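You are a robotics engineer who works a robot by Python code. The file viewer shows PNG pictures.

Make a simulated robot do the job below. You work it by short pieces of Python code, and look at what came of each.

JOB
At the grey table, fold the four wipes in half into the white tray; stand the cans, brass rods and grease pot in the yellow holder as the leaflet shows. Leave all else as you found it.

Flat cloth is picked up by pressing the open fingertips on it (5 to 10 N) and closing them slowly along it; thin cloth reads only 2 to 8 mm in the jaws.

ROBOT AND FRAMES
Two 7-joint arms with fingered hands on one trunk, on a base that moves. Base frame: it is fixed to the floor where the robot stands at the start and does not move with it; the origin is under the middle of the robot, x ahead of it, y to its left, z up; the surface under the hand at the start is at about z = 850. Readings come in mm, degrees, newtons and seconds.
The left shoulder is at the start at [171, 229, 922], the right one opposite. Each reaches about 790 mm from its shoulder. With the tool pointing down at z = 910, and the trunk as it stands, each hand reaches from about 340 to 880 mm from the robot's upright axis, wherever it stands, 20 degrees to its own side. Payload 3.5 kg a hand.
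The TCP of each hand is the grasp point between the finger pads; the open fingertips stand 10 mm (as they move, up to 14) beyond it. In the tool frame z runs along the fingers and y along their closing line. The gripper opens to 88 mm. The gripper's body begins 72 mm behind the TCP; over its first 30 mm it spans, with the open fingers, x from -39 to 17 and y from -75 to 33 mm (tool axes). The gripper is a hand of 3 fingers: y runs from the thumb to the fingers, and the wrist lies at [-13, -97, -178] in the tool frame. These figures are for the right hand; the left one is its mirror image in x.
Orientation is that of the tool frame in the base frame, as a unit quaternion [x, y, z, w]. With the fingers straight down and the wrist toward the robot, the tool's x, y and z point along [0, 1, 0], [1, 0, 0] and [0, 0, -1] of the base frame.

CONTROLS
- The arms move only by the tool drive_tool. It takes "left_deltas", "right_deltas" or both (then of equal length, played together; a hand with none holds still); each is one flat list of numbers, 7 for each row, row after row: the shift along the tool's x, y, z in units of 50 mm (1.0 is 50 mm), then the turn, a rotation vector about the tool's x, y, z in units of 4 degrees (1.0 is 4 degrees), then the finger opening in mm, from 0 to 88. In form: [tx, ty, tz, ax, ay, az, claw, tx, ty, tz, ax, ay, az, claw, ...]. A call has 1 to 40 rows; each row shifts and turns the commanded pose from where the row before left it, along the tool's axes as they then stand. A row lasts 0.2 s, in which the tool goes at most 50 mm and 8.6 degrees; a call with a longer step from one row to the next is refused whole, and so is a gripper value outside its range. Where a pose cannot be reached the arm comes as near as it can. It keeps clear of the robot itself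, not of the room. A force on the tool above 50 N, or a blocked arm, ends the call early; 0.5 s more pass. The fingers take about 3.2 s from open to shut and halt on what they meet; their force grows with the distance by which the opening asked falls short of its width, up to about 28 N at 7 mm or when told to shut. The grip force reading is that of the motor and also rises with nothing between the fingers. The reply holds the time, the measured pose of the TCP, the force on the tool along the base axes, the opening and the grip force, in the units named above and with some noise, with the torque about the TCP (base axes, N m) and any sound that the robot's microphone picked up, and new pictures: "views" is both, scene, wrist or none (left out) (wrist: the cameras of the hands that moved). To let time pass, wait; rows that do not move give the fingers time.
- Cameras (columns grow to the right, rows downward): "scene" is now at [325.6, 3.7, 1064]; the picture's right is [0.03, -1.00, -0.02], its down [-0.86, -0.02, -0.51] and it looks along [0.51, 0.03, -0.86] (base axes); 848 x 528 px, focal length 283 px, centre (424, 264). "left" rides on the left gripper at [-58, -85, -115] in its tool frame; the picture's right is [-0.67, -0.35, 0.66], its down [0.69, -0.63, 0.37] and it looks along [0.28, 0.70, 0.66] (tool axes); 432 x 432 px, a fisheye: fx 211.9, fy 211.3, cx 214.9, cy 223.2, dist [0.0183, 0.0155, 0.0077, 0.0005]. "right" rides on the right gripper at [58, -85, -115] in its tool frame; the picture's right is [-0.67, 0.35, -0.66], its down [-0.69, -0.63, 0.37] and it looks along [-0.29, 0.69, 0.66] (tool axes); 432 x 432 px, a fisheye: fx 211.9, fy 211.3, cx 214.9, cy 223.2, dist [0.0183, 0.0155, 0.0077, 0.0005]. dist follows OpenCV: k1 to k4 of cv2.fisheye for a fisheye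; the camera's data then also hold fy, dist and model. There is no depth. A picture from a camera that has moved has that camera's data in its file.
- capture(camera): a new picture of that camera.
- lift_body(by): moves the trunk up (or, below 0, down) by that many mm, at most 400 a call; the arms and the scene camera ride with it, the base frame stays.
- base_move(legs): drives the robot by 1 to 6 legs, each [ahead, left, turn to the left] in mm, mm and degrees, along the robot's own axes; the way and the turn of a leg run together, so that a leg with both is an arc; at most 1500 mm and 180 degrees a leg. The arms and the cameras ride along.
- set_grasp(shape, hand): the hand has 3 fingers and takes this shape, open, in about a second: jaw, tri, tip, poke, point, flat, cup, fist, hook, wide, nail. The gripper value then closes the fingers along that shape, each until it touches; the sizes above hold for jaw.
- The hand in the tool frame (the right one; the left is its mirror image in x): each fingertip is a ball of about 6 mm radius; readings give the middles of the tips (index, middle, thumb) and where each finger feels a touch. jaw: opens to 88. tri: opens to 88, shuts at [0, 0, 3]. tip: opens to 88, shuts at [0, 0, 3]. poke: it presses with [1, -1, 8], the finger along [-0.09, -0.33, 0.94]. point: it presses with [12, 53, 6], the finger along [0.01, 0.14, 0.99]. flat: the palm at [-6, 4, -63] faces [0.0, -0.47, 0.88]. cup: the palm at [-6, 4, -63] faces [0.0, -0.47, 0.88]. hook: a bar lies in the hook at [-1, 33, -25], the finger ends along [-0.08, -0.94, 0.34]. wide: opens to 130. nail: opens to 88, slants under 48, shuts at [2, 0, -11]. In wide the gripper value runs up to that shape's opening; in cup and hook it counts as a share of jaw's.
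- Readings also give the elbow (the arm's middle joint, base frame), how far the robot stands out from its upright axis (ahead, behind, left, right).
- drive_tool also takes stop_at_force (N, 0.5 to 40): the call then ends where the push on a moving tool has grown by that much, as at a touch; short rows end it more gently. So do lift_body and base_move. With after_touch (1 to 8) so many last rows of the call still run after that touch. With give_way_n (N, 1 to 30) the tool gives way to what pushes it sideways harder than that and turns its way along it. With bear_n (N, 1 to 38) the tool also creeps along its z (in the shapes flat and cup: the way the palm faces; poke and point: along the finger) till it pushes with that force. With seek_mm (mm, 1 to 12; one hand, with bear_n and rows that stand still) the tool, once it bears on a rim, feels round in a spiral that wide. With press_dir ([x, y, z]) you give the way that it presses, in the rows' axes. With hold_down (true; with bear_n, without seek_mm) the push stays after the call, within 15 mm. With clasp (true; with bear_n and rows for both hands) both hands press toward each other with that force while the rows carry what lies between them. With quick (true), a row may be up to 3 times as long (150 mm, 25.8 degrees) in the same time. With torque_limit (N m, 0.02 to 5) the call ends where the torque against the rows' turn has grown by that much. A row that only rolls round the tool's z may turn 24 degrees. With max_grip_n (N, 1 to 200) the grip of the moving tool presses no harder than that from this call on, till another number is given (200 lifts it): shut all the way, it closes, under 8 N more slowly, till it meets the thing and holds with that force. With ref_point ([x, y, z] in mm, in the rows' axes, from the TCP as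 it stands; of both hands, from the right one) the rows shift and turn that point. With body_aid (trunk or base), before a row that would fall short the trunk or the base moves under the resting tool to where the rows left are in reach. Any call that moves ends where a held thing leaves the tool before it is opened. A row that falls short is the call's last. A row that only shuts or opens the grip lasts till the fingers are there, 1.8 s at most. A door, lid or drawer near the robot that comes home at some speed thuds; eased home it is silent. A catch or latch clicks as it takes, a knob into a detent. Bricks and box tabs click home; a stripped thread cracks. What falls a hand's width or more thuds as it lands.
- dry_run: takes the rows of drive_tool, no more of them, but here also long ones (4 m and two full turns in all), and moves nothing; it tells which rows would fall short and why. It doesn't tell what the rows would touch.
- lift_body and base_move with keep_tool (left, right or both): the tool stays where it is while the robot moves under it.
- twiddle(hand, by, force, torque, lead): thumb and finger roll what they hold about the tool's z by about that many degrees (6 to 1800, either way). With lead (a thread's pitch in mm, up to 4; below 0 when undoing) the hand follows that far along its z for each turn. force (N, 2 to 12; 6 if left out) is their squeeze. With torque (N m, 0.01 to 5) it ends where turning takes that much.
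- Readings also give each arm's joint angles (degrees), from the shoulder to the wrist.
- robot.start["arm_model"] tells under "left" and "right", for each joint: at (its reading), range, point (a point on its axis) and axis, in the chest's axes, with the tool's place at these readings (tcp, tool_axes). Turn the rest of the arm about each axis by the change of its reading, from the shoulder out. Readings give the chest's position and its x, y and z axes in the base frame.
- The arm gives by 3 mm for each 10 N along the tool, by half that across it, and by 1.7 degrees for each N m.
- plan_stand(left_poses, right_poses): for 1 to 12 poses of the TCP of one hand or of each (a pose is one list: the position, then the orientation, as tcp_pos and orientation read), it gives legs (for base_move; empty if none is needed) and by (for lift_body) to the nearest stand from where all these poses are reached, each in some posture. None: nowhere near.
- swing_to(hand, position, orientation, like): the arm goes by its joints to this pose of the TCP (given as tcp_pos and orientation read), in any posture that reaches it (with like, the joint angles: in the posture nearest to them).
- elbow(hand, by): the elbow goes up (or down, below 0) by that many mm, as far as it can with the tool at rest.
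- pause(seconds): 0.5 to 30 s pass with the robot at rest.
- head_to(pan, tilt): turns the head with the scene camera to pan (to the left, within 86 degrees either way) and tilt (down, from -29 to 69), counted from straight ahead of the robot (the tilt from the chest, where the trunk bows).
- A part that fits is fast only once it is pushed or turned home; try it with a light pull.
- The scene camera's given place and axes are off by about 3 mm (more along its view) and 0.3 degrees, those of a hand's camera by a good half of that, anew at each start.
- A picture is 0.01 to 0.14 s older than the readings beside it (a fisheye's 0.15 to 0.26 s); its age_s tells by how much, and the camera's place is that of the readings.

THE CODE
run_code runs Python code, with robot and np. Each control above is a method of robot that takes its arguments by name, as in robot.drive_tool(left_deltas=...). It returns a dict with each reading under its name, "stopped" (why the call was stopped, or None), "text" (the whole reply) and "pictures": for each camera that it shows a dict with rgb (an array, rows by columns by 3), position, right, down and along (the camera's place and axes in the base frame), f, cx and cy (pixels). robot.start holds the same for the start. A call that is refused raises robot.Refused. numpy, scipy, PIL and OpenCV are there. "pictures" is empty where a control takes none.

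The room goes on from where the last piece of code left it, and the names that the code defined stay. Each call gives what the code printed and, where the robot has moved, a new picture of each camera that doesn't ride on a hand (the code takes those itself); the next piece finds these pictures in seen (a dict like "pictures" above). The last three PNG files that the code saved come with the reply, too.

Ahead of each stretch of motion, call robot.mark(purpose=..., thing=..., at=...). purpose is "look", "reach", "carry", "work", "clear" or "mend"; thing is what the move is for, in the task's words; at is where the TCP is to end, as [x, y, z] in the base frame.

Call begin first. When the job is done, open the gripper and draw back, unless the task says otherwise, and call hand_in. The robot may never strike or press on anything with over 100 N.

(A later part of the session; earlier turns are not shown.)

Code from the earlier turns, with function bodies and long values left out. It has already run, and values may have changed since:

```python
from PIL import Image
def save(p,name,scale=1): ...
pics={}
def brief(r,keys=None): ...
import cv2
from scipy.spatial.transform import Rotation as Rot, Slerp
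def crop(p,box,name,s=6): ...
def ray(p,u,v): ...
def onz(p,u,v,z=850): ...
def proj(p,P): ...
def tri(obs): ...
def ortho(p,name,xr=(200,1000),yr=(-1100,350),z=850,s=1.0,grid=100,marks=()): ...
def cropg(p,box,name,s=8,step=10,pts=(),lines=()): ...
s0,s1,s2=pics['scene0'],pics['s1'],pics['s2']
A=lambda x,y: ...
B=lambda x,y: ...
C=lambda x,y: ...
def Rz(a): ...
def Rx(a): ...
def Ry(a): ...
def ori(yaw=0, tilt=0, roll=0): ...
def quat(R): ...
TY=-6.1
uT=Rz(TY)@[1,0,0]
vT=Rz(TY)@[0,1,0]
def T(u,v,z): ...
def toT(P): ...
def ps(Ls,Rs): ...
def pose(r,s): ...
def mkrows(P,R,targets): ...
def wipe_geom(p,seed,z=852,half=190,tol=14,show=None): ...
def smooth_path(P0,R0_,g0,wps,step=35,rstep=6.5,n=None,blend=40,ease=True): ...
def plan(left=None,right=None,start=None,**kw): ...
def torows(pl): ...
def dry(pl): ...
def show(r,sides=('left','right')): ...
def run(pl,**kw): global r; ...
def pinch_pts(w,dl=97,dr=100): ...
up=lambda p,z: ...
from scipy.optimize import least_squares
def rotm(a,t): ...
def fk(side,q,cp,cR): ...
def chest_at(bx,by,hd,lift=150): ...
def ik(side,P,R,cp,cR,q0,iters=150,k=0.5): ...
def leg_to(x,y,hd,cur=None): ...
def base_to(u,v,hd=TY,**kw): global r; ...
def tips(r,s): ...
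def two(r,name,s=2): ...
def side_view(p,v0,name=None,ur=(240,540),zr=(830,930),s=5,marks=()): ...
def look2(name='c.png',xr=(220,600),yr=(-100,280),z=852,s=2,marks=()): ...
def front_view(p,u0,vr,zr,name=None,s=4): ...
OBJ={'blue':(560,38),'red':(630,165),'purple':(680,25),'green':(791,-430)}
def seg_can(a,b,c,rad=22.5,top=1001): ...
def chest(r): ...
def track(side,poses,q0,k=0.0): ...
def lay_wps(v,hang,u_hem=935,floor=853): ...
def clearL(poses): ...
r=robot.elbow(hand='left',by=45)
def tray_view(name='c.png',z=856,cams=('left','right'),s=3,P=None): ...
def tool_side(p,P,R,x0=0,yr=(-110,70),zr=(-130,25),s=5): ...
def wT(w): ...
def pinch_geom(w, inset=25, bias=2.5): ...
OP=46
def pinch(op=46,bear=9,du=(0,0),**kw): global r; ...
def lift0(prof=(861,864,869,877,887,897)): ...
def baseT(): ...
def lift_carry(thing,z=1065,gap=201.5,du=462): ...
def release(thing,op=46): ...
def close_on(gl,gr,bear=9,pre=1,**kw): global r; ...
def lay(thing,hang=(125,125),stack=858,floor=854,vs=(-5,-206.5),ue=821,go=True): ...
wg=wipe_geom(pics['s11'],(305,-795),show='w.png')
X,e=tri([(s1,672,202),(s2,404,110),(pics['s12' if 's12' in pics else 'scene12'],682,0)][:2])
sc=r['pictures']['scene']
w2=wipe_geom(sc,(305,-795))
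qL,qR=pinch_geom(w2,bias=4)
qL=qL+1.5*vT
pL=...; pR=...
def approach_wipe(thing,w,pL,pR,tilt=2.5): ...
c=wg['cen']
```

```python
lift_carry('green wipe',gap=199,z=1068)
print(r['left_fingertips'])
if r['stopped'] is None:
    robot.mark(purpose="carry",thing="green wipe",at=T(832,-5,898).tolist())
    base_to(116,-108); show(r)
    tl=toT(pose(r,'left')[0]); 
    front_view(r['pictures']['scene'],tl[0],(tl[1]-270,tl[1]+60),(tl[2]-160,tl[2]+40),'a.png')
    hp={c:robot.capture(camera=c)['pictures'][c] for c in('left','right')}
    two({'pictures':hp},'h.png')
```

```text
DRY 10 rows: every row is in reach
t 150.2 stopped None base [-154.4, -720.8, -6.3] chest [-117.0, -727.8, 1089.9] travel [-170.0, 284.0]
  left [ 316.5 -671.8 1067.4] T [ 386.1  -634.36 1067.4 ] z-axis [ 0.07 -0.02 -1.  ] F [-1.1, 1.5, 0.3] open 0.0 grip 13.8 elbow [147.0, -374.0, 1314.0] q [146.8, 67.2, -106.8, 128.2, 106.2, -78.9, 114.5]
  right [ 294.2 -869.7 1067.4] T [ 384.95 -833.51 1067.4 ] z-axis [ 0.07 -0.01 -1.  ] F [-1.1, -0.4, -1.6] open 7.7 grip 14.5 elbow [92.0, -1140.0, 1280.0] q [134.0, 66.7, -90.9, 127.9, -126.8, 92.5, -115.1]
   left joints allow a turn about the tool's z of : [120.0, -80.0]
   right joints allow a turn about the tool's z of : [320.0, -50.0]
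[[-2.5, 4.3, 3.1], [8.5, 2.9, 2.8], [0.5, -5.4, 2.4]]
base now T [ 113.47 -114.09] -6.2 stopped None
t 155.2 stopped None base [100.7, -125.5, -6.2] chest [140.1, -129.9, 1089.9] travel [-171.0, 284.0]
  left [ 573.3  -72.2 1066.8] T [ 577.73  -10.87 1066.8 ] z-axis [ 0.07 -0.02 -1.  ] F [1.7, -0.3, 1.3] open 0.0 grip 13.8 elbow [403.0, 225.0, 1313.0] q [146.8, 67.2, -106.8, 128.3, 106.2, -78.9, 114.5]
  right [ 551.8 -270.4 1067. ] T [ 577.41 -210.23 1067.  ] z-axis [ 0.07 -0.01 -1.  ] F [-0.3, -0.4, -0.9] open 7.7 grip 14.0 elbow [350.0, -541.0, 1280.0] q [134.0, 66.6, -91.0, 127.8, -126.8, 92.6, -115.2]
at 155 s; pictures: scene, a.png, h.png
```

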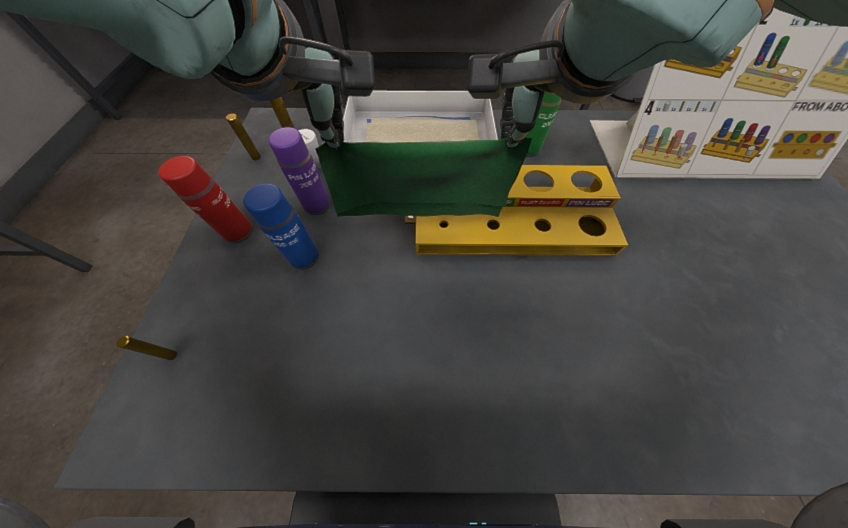

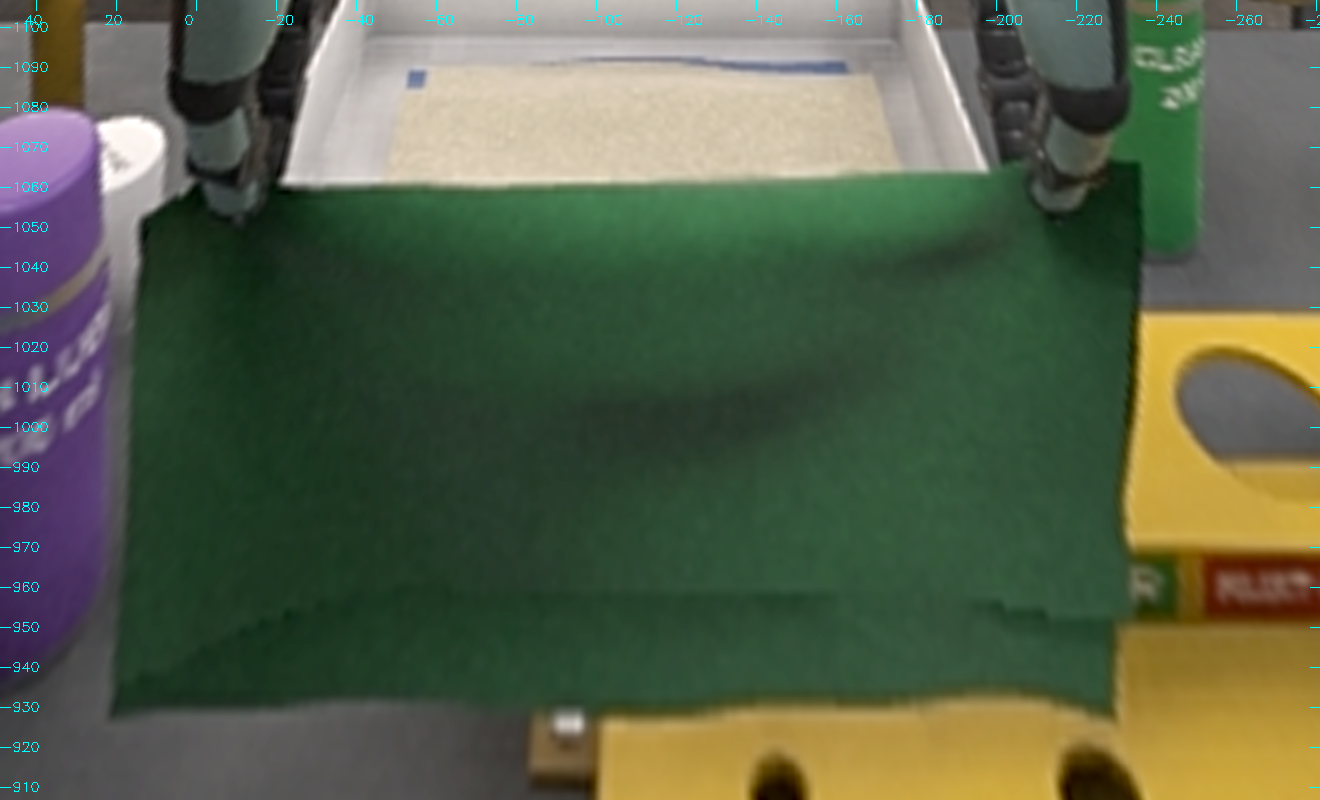

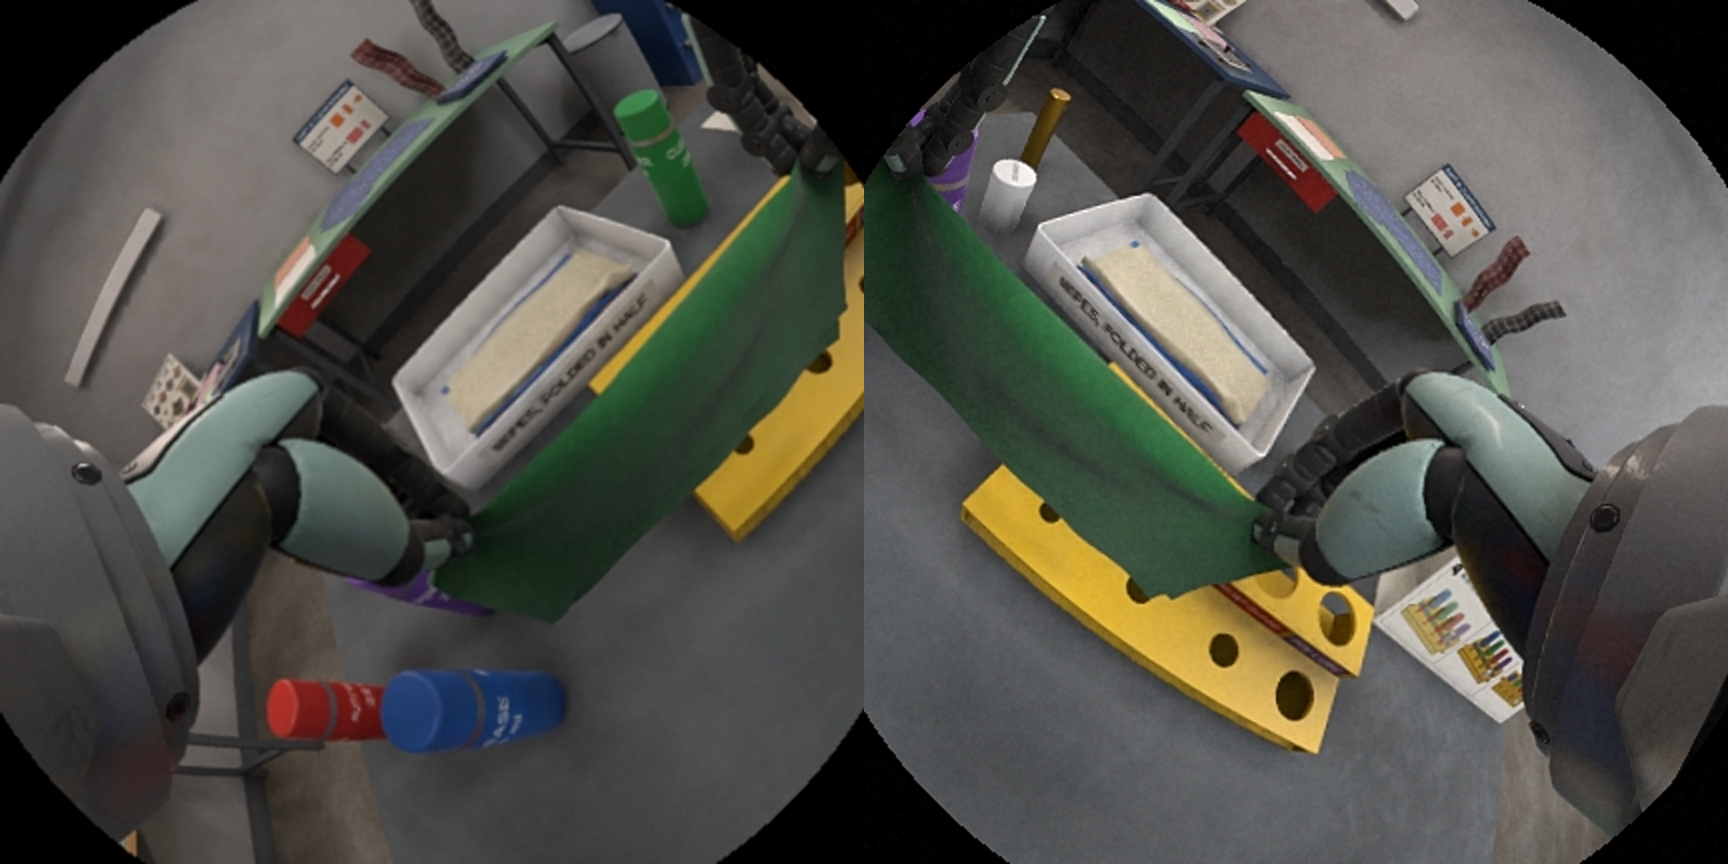

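```python
W={}
for s,v in(('left',-6),('right',-205)):
    W[s]=([(T(790,v,1072),ori(TY,17),0),(T(942,v,1045),ori(TY,29),0),(T(948,v,1003),ori(TY,29),0)],
          [(T(945,v,990),ori(TY,28),0),(T(920,v,972),ori(TY,25),0),(T(875,v,936),ori(TY,18),0),(T(834,v,908),ori(TY,12),0),(T(821,v,902),ori(TY,10),0)])
A_=plan(left=W['left'][0],right=W['right'][0],step=30)
B_=plan(left=W['left'][1],right=W['right'][1],start={s:A_[s][-1][:2] for s in A_},step=17,blend=12)
pl={s:A_[s][:-1]+B_[s] for s in A_}
o=dry(pl)
tr=track('left',pl['left'],r['left_joint angles'])
cl=min(seg_can(t[3][3],t[3][5],OBJ[c]) for t in tr for c in('blue','purple','red')); print('min clearance',round(cl))
if 'every row' in o['text'] and cl>66:
    robot.mark(purpose="carry",thing='green wipe',at=pl['left'][-1][0].tolist())
    run(pl,views='both'); show(r); two(r,'h.png'); tray_view(P=r['pictures'],z=868)
```

```text
DRY 27 rows: every row is in reach
min clearance 85
t 161.0 stopped None base [100.6, -125.7, -6.2] chest [141.5, -130.7, 1089.5] travel [-171.0, 284.0]
  left [815.3 -93.3 901.3] T [820.6   -6.13 901.3 ] z-axis [ 0.18 -0.02 -0.98] F [0.5, 1.0, 1.0] open 0.0 grip 13.9 elbow [516.0, 141.0, 1166.0] q [111.0, 43.8, -106.2, 78.6, 73.1, -53.2, 95.5]
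  right [ 795.1 -292.   901.9] T [ 821.63 -205.86  901.9 ] z-axis [ 0.17 -0.02 -0.98] F [1.3, 1.5, -0.7] open 5.5 grip 14.2 elbow [455.0, -473.0, 1143.0] q [105.9, 42.0, -96.6, 76.7, -140.4, 60.2, -118.2]
   left joints allow a turn about the tool's z of : [20.0, -70.0]
   right joints allow a turn about the tool's z of : [70.0, -30.0]
at 161 s; pictures: scene, h.png, c.png
```

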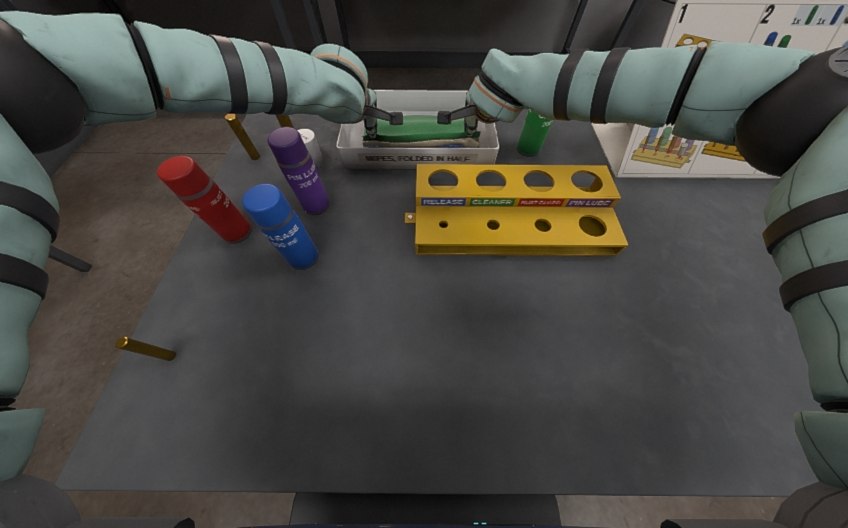

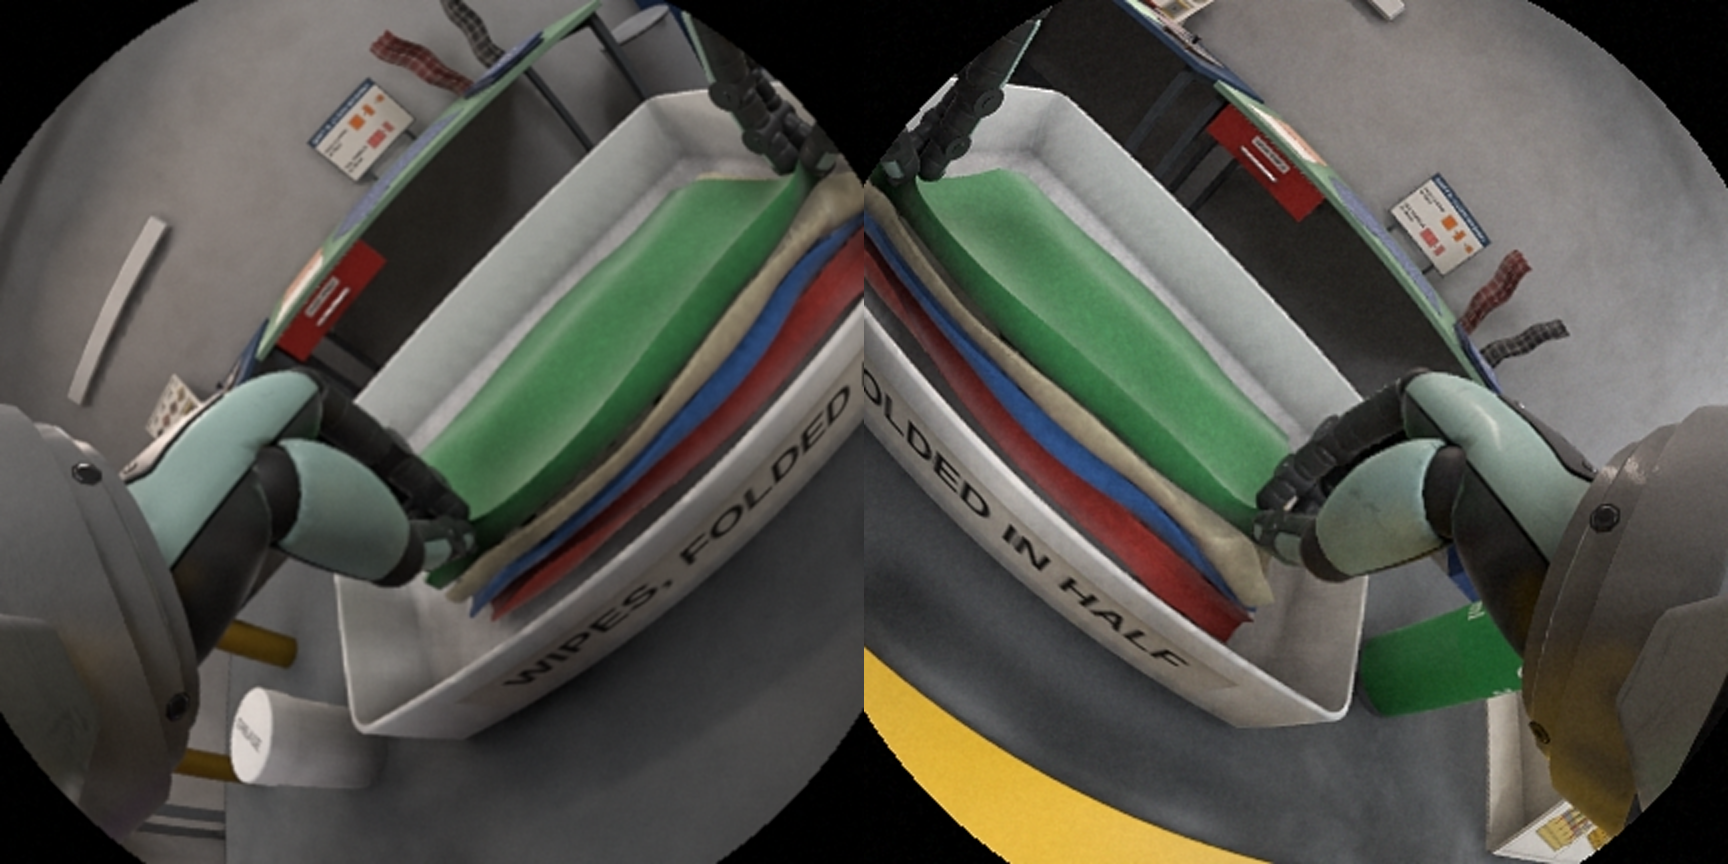

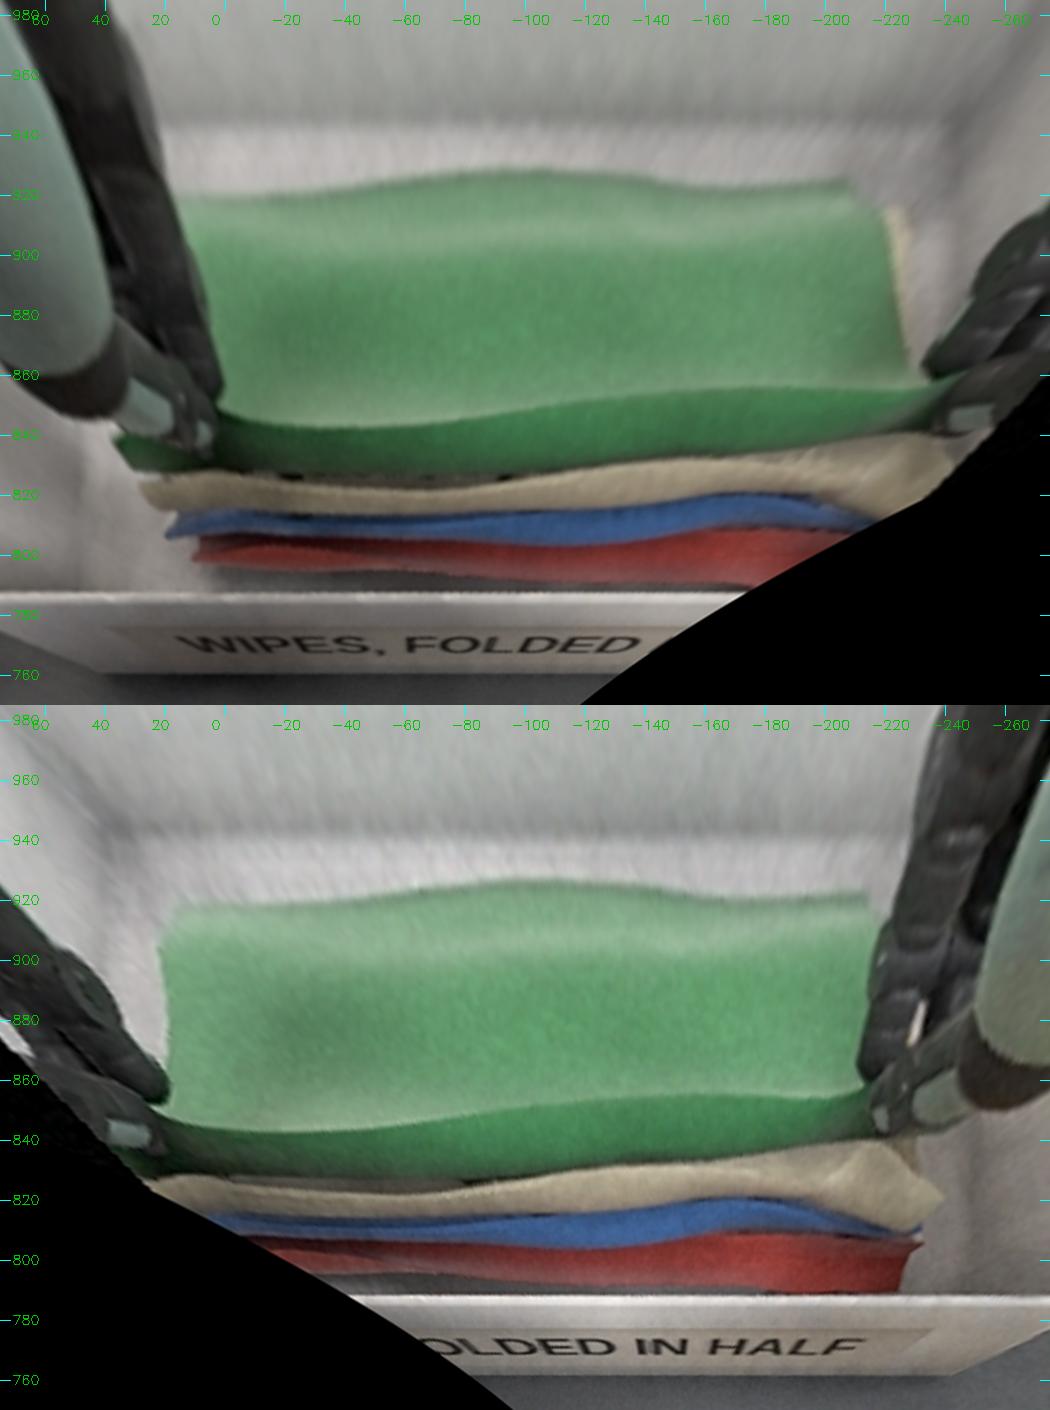

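```python
W={}
for s in('left','right'):
    u,v,z=toT(pose(r,s)[0]); R8=ori(TY,8); R4=ori(TY,4)
    W[s]=[(T(u,v,z-1),ori(TY,10),20),(T(u-6,v,z),R8,20),(T(u-13,v,z+2),ori(TY,5),20),(T(u-19,v,z+10),R4,20),(T(u-25,v,z+32),R4,26),(T(u-30,v,965),ori(TY,3),34),(T(u-33,v,995),ori(TY,2),42),(T(u-34,v,1008),ori(TY,2),50)]
robot.mark(purpose="clear",thing="green wipe",at=W['left'][-1][0].tolist())
run(W,views='both'); show(r); two(r,'h.png'); tray_view(P=r['pictures'],z=872)
for c_ in('left','right','scene'): pics[c_+'14']=r['pictures'][c_]
```

```text
t 163.1 stopped None base [100.6, -125.7, -6.2] chest [141.3, -130.7, 1089.7] travel [-171.0, 284.0]
  left [ 782.6  -89.7 1009.1] T [ 787.7    -6.03 1009.1 ] z-axis [ 0.03  0.   -1.  ] F [-2.0, 0.5, 0.7] open 47.3 grip 0.0 elbow [494.0, 151.0, 1228.0] q [122.3, 48.8, -102.3, 79.4, 101.8, -66.6, 80.7]
  right [ 761.2 -287.6 1008.3] T [ 787.45 -205.08 1008.3 ] z-axis [ 0.03 -0.   -1.  ] F [0.4, -1.1, -2.8] open 47.8 grip 0.0 elbow [436.0, -477.0, 1209.0] q [118.0, 46.9, -94.4, 78.4, -121.3, 72.3, -136.9]
   left joints allow a turn about the tool's z of : [90.0, -80.0]
   right joints allow a turn about the tool's z of : [70.0, -20.0]
at 163 s; pictures: scene, h.png, c.png
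```

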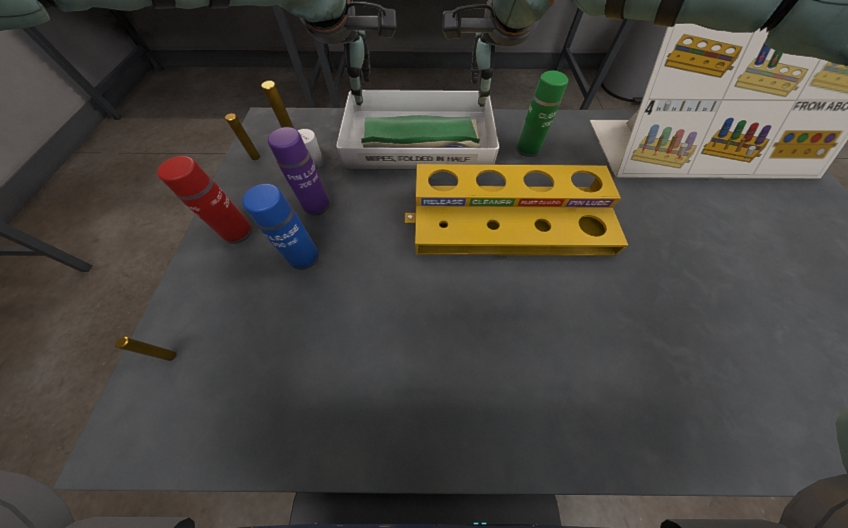

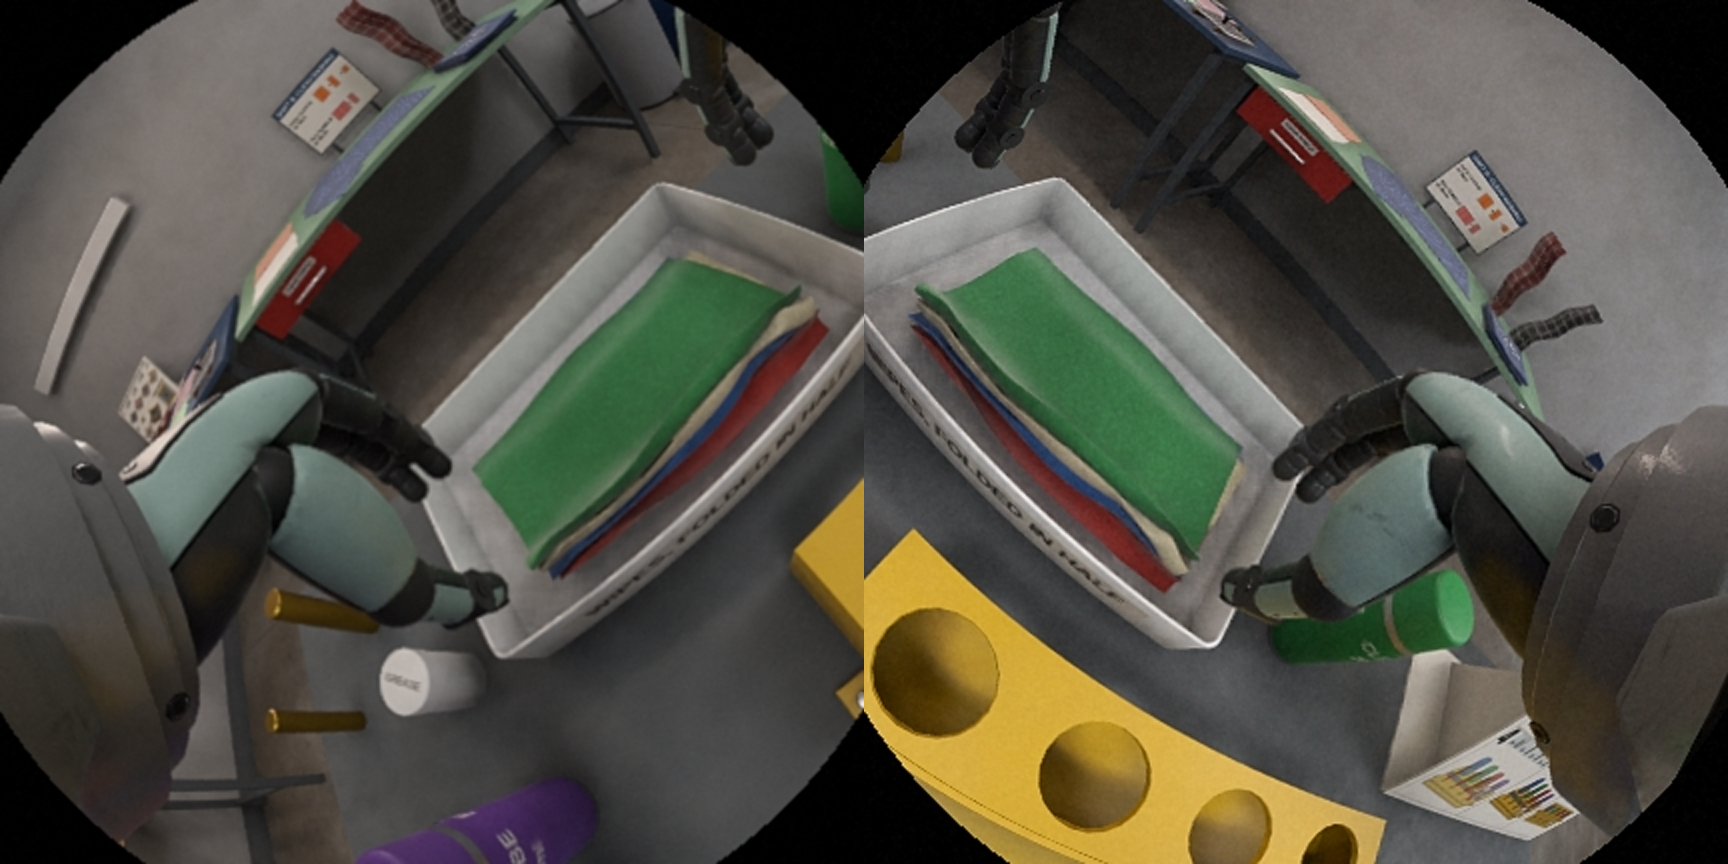

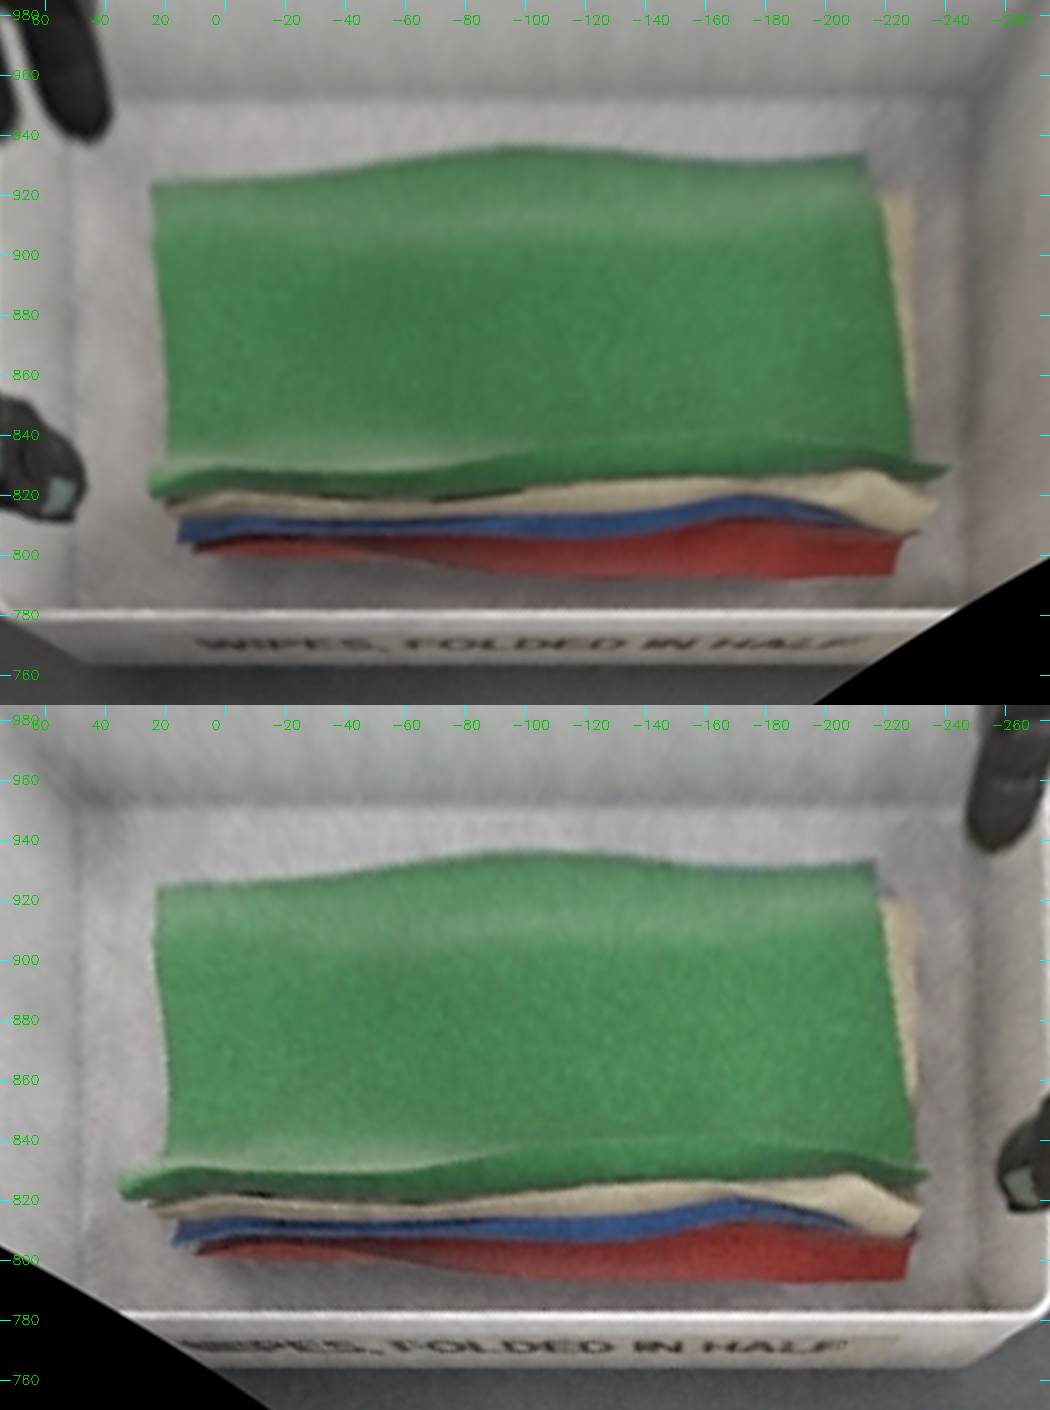

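```python
from scipy.ndimage import map_coordinates
CAL={c:np.zeros(6) for c in('scene','left','right')}
def cal(p,cam,x=None):
    x=CAL[cam] if x is None else x
    M=np.array([p['right'],p['down'],p['along']],float).T
    U_,_,Vt=np.linalg.svd(M); M=U_@Vt
    q=dict(p); q['position']=np.array(p['position'],float)+M@x[:3]
    M2=M@Rot.from_rotvec(np.radians(x[3:])).as_matrix()
    q['right'],q['down'],q['along']=M2.T
    if cam=='scene': q['cx']=p['cx']-0.5; q['cy']=p['cy']-0.5
    return q
pics['hl15']=hp['left']; pics['hr15']=hp['right']
views=[('scene',k) for k in('scene0','s1','s2','s3','s4','s9','s10','s11','scene12','scene14')]+[('left',k) for k in('left5','left14','left0','hl15')]+[('right',k) for k in('right0','right9','right10','right12','right14','hr15')]
# holder model in the table frame
H0=dict(u=672.,v=-146.,yaw=0.,pitch=84.5,du=-79.,zt=912.,zl=887.,R=26.,r=[7.5,10.5,13.5,22.])
def holes(H):
    out=[]
    for i in range(4):
        d=Rz(H['yaw'])@[0,-i*H['pitch'],0]; out.append((T(H['u']+d[0],H['v']+d[1],H['zt']),H['R']))
    for i in range(4):
        d=Rz(H['yaw'])@[H['du'],-i*H['pitch'],0]; out.append((T(H['u']+d[0],H['v']+d[1],H['zl']),H['r'][i]))
    return out
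def circ(c,rad,n=48):
    a=np.linspace(0,2*np.pi,n+1); return np.asarray(c)+rad*np.stack([np.cos(a),np.sin(a),0*a],1)
def plane_view(p,z,ur,vr,s,lines=()):
    U=ur[1]-np.arange(int((ur[1]-ur[0])*s))/s; V=vr[1]-np.arange(int((vr[1]-vr[0])*s))/s
    Q=U[:,None,None]*uT+V[None,:,None]*vT+np.array([0,0,z])
    uv=proj(p,Q).astype(np.float32)
    im=np.ascontiguousarray(cv2.remap(p['rgb'],uv[...,0],uv[...,1],cv2.INTER_CUBIC))
    for L in lines:
        L=np.asarray(L); pts=np.stack([(vr[1]-L@vT)*s,(ur[1]-L@uT)*s],1)
        cv2.polylines(im,[np.round(pts*8).astype(np.int32)],False,(255,0,255),1,cv2.LINE_AA,3)
    return im
hs=holes(H0)
rows_=[]
for cam,k in [('scene','scene14'),('scene','s11'),('scene','scene0'),('right','right14'),('right','right9'),('right','hr15'),('left','hl15'),('right','right0')]:
    p=cal(pics[k],cam)
    a=plane_view(p,912,(635,710),(-440,-105),2.4,[circ(*h) for h in hs[:4]]); b=plane_view(p,887,(558,633),(-440,-105),2.4,[circ(*h) for h in hs[4:]])
    cv2.putText(a,k,(5,15),0,0.5,(0,255,255),1)
    rows_.append(np.hstack([a,b]))
Image.fromarray(np.vstack(rows_)).save('a.png')
```

```text
at 163 s; pictures: a.png
```

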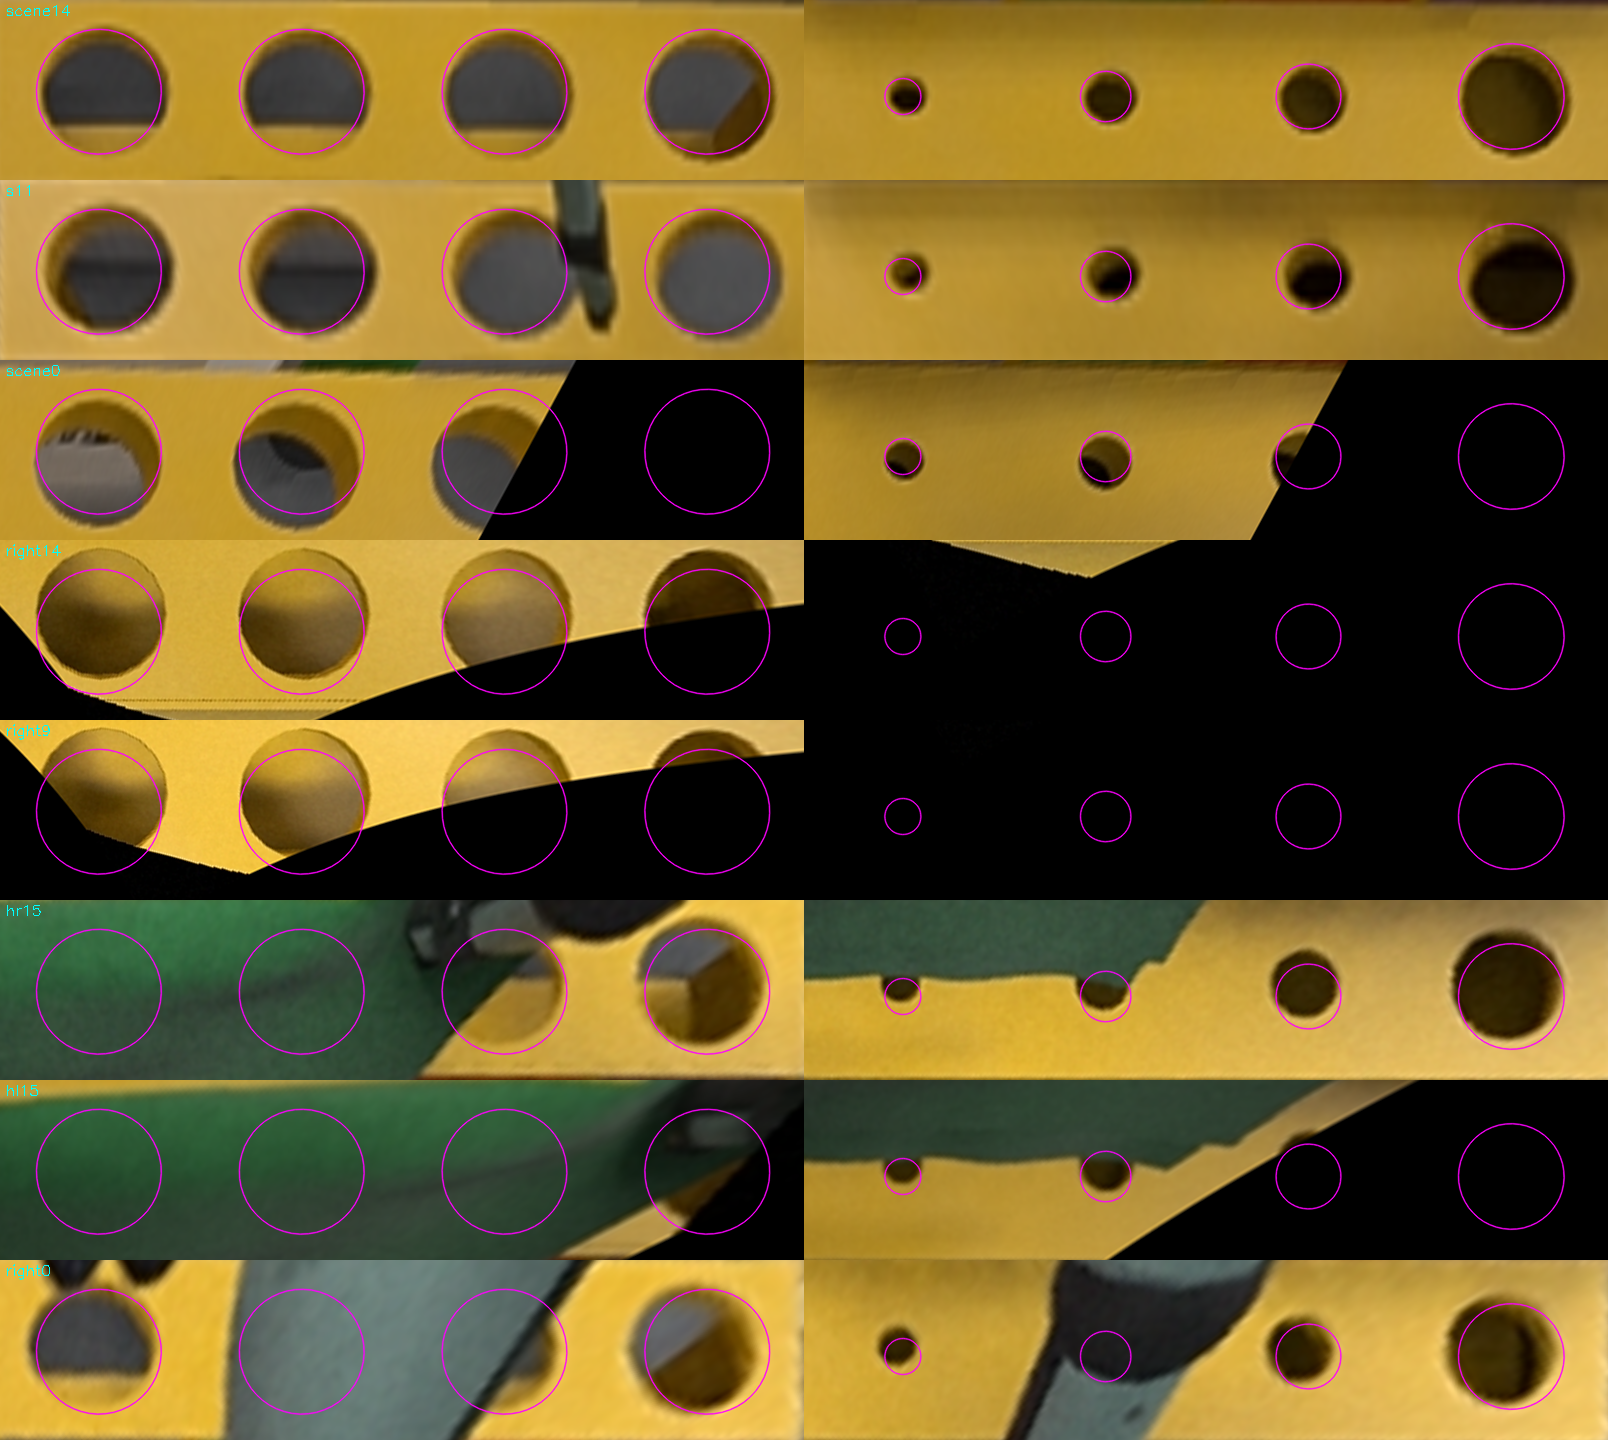

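```python
rng=np.random.default_rng(0)
def fit_circle(Pts):
    A_=np.c_[2*Pts,np.ones(len(Pts))]; b=(Pts**2).sum(1); x=np.linalg.lstsq(A_,b,rcond=None)[0]
    return x[:2],np.sqrt(max(x[2]+x[:2]@x[:2],1e-6))
def sample(p,Q):
    uv=proj(p,Q); img=p['rgb'].astype(np.float32)
    ok=(uv[...,0]>2)&(uv[...,0]<img.shape[1]-3)&(uv[...,1]>2)&(uv[...,1]<img.shape[0]-3)
    if p.get('model')=='fisheye': ok&=np.hypot(uv[...,0]-p['cx'],uv[...,1]-p['cy'])<248
    C_=np.stack([map_coordinates(img[...,k],[uv[...,1],uv[...,0]],order=1,mode='nearest') for k in range(3)],-1)
    return C_,ok,uv
def rim_points(p,c,rad,search=9):
    n=72 if rad>15 else 40
    a=np.linspace(0,2*np.pi,n,endpoint=False); rr=np.arange(rad+search,max(rad-search,1),-0.25)
    D=np.stack([np.cos(a),np.sin(a),0*a],1)
    Q=c+D[:,None,:]*rr[None,:,None]
    C_,ok,uv=sample(p,Q); pts=[]; px=[]
    for i in range(n):
        if not ok[i].all(): continue
        col=C_[i]; mmpp=0.25/np.linalg.norm(uv[i,1]-uv[i,0])
        ref=col[:4].mean(0)
        if not(ref[0]>110 and ref[0]>1.5*ref[2] and ref[1]>0.66*ref[0] and ref[1]<0.9*ref[0]): continue
        d=np.linalg.norm(col-ref,axis=1); j=np.argmax(d>24)
        if d[j]<=24 or j<5: continue
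        w_=max(int(1.6*mmpp/0.25),3); k0=max(j-w_,0); k1=min(j+w_,len(d)-1)
        g=np.linalg.norm(np.diff(col[k0:k1+1],axis=0),axis=1)
        if len(g)<3: continue
        g=np.maximum(g-0.35*g.max(),0); t=k0+0.5+(g*np.arange(len(g))).sum()/g.sum()
        q=c+D[i]*(rr[0]-0.25*t); pts.append(q[:2]); px.append(proj(p,q))
    if len(pts)<n*0.35: return None
    pts=np.array(pts); px=np.array(px); best=None
    for _ in range(300):
        cc,r_=fit_circle(pts[rng.choice(len(pts),3,replace=False)])
        if abs(r_-rad)>2.0: continue
        m=np.abs(np.linalg.norm(pts-cc,axis=1)-r_)<0.6
        if best is None or m.sum()>best.sum(): best=m
    if best is None or best.sum()<n*0.35: return None
    cc,r_=fit_circle(pts[best]); m=np.abs(np.linalg.norm(pts-cc,axis=1)-r_)<0.8
    return px[m],cc,r_
def rays(p,px):
    x=(px[:,0]-p['cx'])/p['f']; y=(px[:,1]-p['cy'])/p.get('fy',p['f'])
    if p.get('model')=='fisheye':
        td=np.hypot(x,y); th=td.copy(); k=p['dist']
        for _ in range(12):
            th-=(th*(1+k[0]*th**2+k[1]*th**4+k[2]*th**6+k[3]*th**8)-td)/(1+3*k[0]*th**2+5*k[1]*th**4+7*k[2]*th**6+9*k[3]*th**8)
        s=np.sin(th)/np.maximum(td,1e-9); d=np.stack([x*s,y*s,np.cos(th)],1)
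    else: d=np.stack([x,y,np.ones_like(x)],1)
    d=d@np.array([p['right'],p['down'],p['along']]); return np.array(p['position'],float),d/np.linalg.norm(d,axis=1)[:,None]
def Hof(x): return dict(u=x[0],v=x[1],yaw=x[2],pitch=x[3],du=x[4],zt=x[5],zl=x[6],R=x[7],r=list(x[8:12]))
def gather(H,views,search):
    O=[]
    for cam,k in views:
        p=cal(pics[k],cam)
        for i,(c_,rad) in enumerate(holes(H)):
            o=rim_points(p,c_,rad,search if rad>15 else min(search,7))
            if o is not None: O.append((cam,k,i,o[0],o[1],o[2]))
    return O
def BA(H,O,extra=None):
    keys=sorted(set(o[1] for o in O))
    x0=np.r_[H['u'],H['v'],H['yaw'],H['pitch'],H['du'],H['zt'],H['zl'],H['R'],H['r'],CAL['scene'],CAL['left'],CAL['right'],np.zeros(3*len(keys))]
    sg={'scene':[3,3,4.5,.3,.3,.3],'left':[1.7,1.7,2.5,.2,.2,.2],'right':[1.7,1.7,2.5,.2,.2,.2]}
    def res(x):
        hs=holes(Hof(x)); cx={'scene':x[12:18],'left':x[18:24],'right':x[24:30]}; out=[]; cache={}
        for cam,k,i,px,_,_ in O:
            if k not in cache:
                q=cal(pics[k],cam,cx[cam]); j=30+3*keys.index(k); q['position']=q['position']+x[j:j+3]; cache[k]=q
            o,d=rays(cache[k],px); c_,rad=hs[i]; t=(c_[2]-o[2])/d[:,2]; Q=o+d*t[:,None]
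            e=np.linalg.norm(Q[:,:2]-c_[:2],axis=1)-rad
            out.append(e/(np.mean(t)/cache[k]['f']*0.22*np.sqrt(len(px)/4)))
        for c_ in cx: out.append(cx[c_]/sg[c_])
        out.append(x[30:]/0.6)
        if extra: out.append(extra(cx))
        return np.concatenate(out)
    s=least_squares(res,x0,loss='soft_l1'); x=s.x
    CAL['scene'],CAL['left'],CAL['right']=x[12:18].copy(),x[18:24].copy(),x[24:30].copy()
    cov=np.linalg.inv(s.jac.T@s.jac); print('cost',round(s.cost,1),'n',len(O),'sd',np.sqrt(np.diag(cov))[:8])
    print({k:np.round(v,2) for k,v in Hof(x).items()}); print(CAL)
    print({k:x[30+3*i:33+3*i].round(1).tolist() for i,k in enumerate(keys)})
    return Hof(x)
H=dict(H0,u=679.,zt=906.,zl=883.,du=-80.,R=26.5,r=[8,11,14,22.5],v=-147.)
for it in range(3):
    O=gather(H,views,8 if it==0 else 6); H=BA(H,O)
print([(o[1],o[2]) for o in O])
```

```text
cost 162.4 n 107 sd [1.09 1.11 0.07 0.1  0.15 1.35 1.32 0.04]
{'u': np.float64(677.18), 'v': np.float64(-146.71), 'yaw': np.float64(-0.33), 'pitch': np.float64(84.9), 'du': np.float64(-79.98), 'zt': np.float64(912.07), 'zl': np.float64(888.01), 'R': np.float64(26.99), 'r': array([ 7.85, 10.85, 13.86, 22.81])}
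{'scene': array([-2.7 , -2.16, -0.8 ,  0.14,  0.08, -0.15]), 'left': array([-0.14, -0.35, -1.11,  0.08, -0.  ,  0.1 ]), 'right': array([-0.78,  0.92, -2.92, -0.06,  0.42,  0.03])}
{'hl15': [-0.0, -0.0, -0.0], 'hr15': [-0.1, -0.6, 0.6], 'left0': [-0.0, 0.1, -0.2], 'left5': [0.0, -0.1, 0.3], 'right0': [0.2, -0.5, 0.9], 'right10': [-0.1, 0.5, 0.7], 'right12': [1.1, -0.4, -0.9], 'right14': [-0.4, 0.3, -1.0], 'right9': [-0.4, 0.7, -0.5], 's1': [-0.2, -0.3, 0.4], 's10': [0.0, -0.1, 0.0], 's11': [-0.2, -0.1, -0.8], 's2': [0.2, 0.2, -0.2], 's3': [-0.1, 0.0, -0.0], 's4': [-0.2, 0.4, -0.1], 's9': [0.1, -0.1, 0.0], 'scene0': [0.3, 0.0, 0.5], 'scene12': [0.1, -0.1, 0.0], 'scene14': [0.1, -0.0, 0.1]}
cost 160.6 n 108 sd [1.05 1.08 0.07 0.1  0.16 1.29 1.27 0.04]
{'u': np.float64(677.18), 'v': np.float64(-146.6), 'yaw': np.float64(-0.31), 'pitch': np.float64(84.86), 'du': np.float64(-80.04), 'zt': np.float64(912.45), 'zl': np.float64(888.47), 'R': np.float64(26.99), 'r': array([ 7.77, 10.82, 13.79, 22.78])}
{'scene': array([-2.46, -2.43, -1.01,  0.14,  0.06, -0.18]), 'left': array([ 0.1 , -0.04, -0.64,  0.18, -0.01,  0.13]), 'right': array([-0.5 ,  0.65, -3.03, -0.07,  0.37,  0.02])}
{'hl15': [-0.0, -0.2, 0.2], 'hr15': [-0.1, -0.6, 0.7], 'left0': [0.0, 0.2, -0.2], 'left5': [-0.1, 0.0, 0.0], 'right0': [0.3, -0.5, 1.1], 'right10': [-0.1, 0.6, 0.7], 'right12': [1.1, -0.3, -1.0], 'right14': [-0.4, 0.3, -1.1], 'right9': [-0.4, 0.8, -0.6], 's1': [-0.2, -0.3, 0.3], 's10': [-0.0, -0.1, 0.0], 's11': [-0.1, -0.0, -0.7], 's2': [0.3, 0.1, -0.2], 's3': [-0.1, -0.1, -0.1], 's4': [-0.1, 0.3, -0.1], 's9': [0.1, 0.0, 0.0], 'scene0': [0.5, -0.1, 0.4], 'scene12': [0.0, -0.0, 0.1], 'scene14': [0.0, 0.0, 0.1]}
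cost 161.0 n 108 sd [1.05 1.08 0.07 0.1  0.16 1.31 1.28 0.04]
{'u': np.float64(677.07), 'v': np.float64(-146.54), 'yaw': np.float64(-0.31), 'pitch': np.float64(84.86), 'du': np.float64(-80.03), 'zt': np.float64(912.42), 'zl': np.float64(888.42), 'R': np.float64(26.99), 'r': array([ 7.77, 10.82, 13.79, 22.77])}
{'scene': array([-2.51, -2.2 , -1.01,  0.15,  0.06, -0.18]), 'left': array([-0.01, -0.48, -0.85,  0.13, -0.02,  0.19]), 'right': array([-0.57,  0.68, -3.1 , -0.07,  0.37,  0.01])}
{'hl15': [-0.1, -0.1, 0.1], 'hr15': [-0.1, -0.6, 0.7], 'left0': [0.1, 0.1, -0.1], 'left5': [-0.0, -0.0, 0.0], 'right0': [0.3, -0.5, 1.0], 'right10': [-0.1, 0.6, 0.7], 'right12': [1.1, -0.3, -1.0], 'right14': [-0.4, 0.3, -1.1], 'right9': [-0.4, 0.8, -0.6], 's1': [-0.3, -0.3, 0.3], 's10': [-0.0, -0.1, 0.0], 's11': [-0.1, -0.0, -0.7], 's2': [0.2, 0.1, -0.1], 's3': [-0.1, -0.1, -0.1], 's4': [-0.1, 0.3, -0.1], 's9': [0.1, 0.0, 0.0], 'scene0': [0.5, -0.0, 0.4], 'scene12': [0.1, -0.0, 0.1], 'scene14': [0.0, 0.0, 0.1]}
[('scene0', 0), ('scene0', 1), ('scene0', 2), ('scene0', 4), ('scene0', 5), ('s1', 0), ('s1', 1), ('s1', 2), ('s1', 3), ('s1', 4), ('s1', 5), ('s1', 6), ('s1', 7), ('s2', 0), ('s2', 1), ('s2', 2), ('s2', 3), ('s2', 4), ('s2', 5), ('s2', 6), ('s2', 7), ('s3', 0), ('s3', 1), ('s3', 2), ('s3', 3), ('s3', 4), ('s3', 5), ('s3', 6), ('s3', 7), ('s4', 0), ('s4', 1), ('s4', 2), ('s4', 3), ('s4', 4), ('s4', 5), ('s4', 6), ('s4', 7), ('s9', 0), ('s9', 1), ('s9', 2), ('s9', 3), ('s9', 4), ('s9', 5), ('s9', 6), ('s9', 7), ('s10', 0), ('s10', 1), ('s10', 2), ('s10', 3), ('s10', 4), ('s10', 5), ('s10', 6), ('s10', 7), ('s11', 0), ('s11', 1), ('s11', 2), ('s11', 3), ('s11', 4), ('s11', 5), ('s11', 6), ('s11', 7), ('scene12', 0), ('scene12', 1), ('scene12', 2), ('scene12', 3), ('scene12', 4), ('scene12',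 5), ('scene12', 6), ('scene12', 7), ('scene14', 0), ('scene14', 1), ('scene14', 2), ('scene14', 3), ('scene14', 4), ('scene14', 5), ('scene14', 6), ('scene14', 7), ('left5', 0), ('left5', 1), ('left5', 4), ('left0', 0), ('hl15', 4), ('hl15', 5), ('right0', 0), ('right0', 3), ('right0', 4), ('right0', 6), ('right0', 7), ('right9', 0), ('right9', 1), ('right9', 2), ('right10', 0), ('right10', 1), ('right10', 2), ('right12', 0), ('right12', 1), ('right12', 2), ('right12', 3), ('right14', 0), ('right14', 1), ('right14', 2), ('right14', 3), ('hr15', 2), ('hr15', 3), ('hr15', 4), ('hr15', 5), ('hr15', 6), ('hr15', 7)]
at 163 s; pictures: none, as the robot has not moved
```

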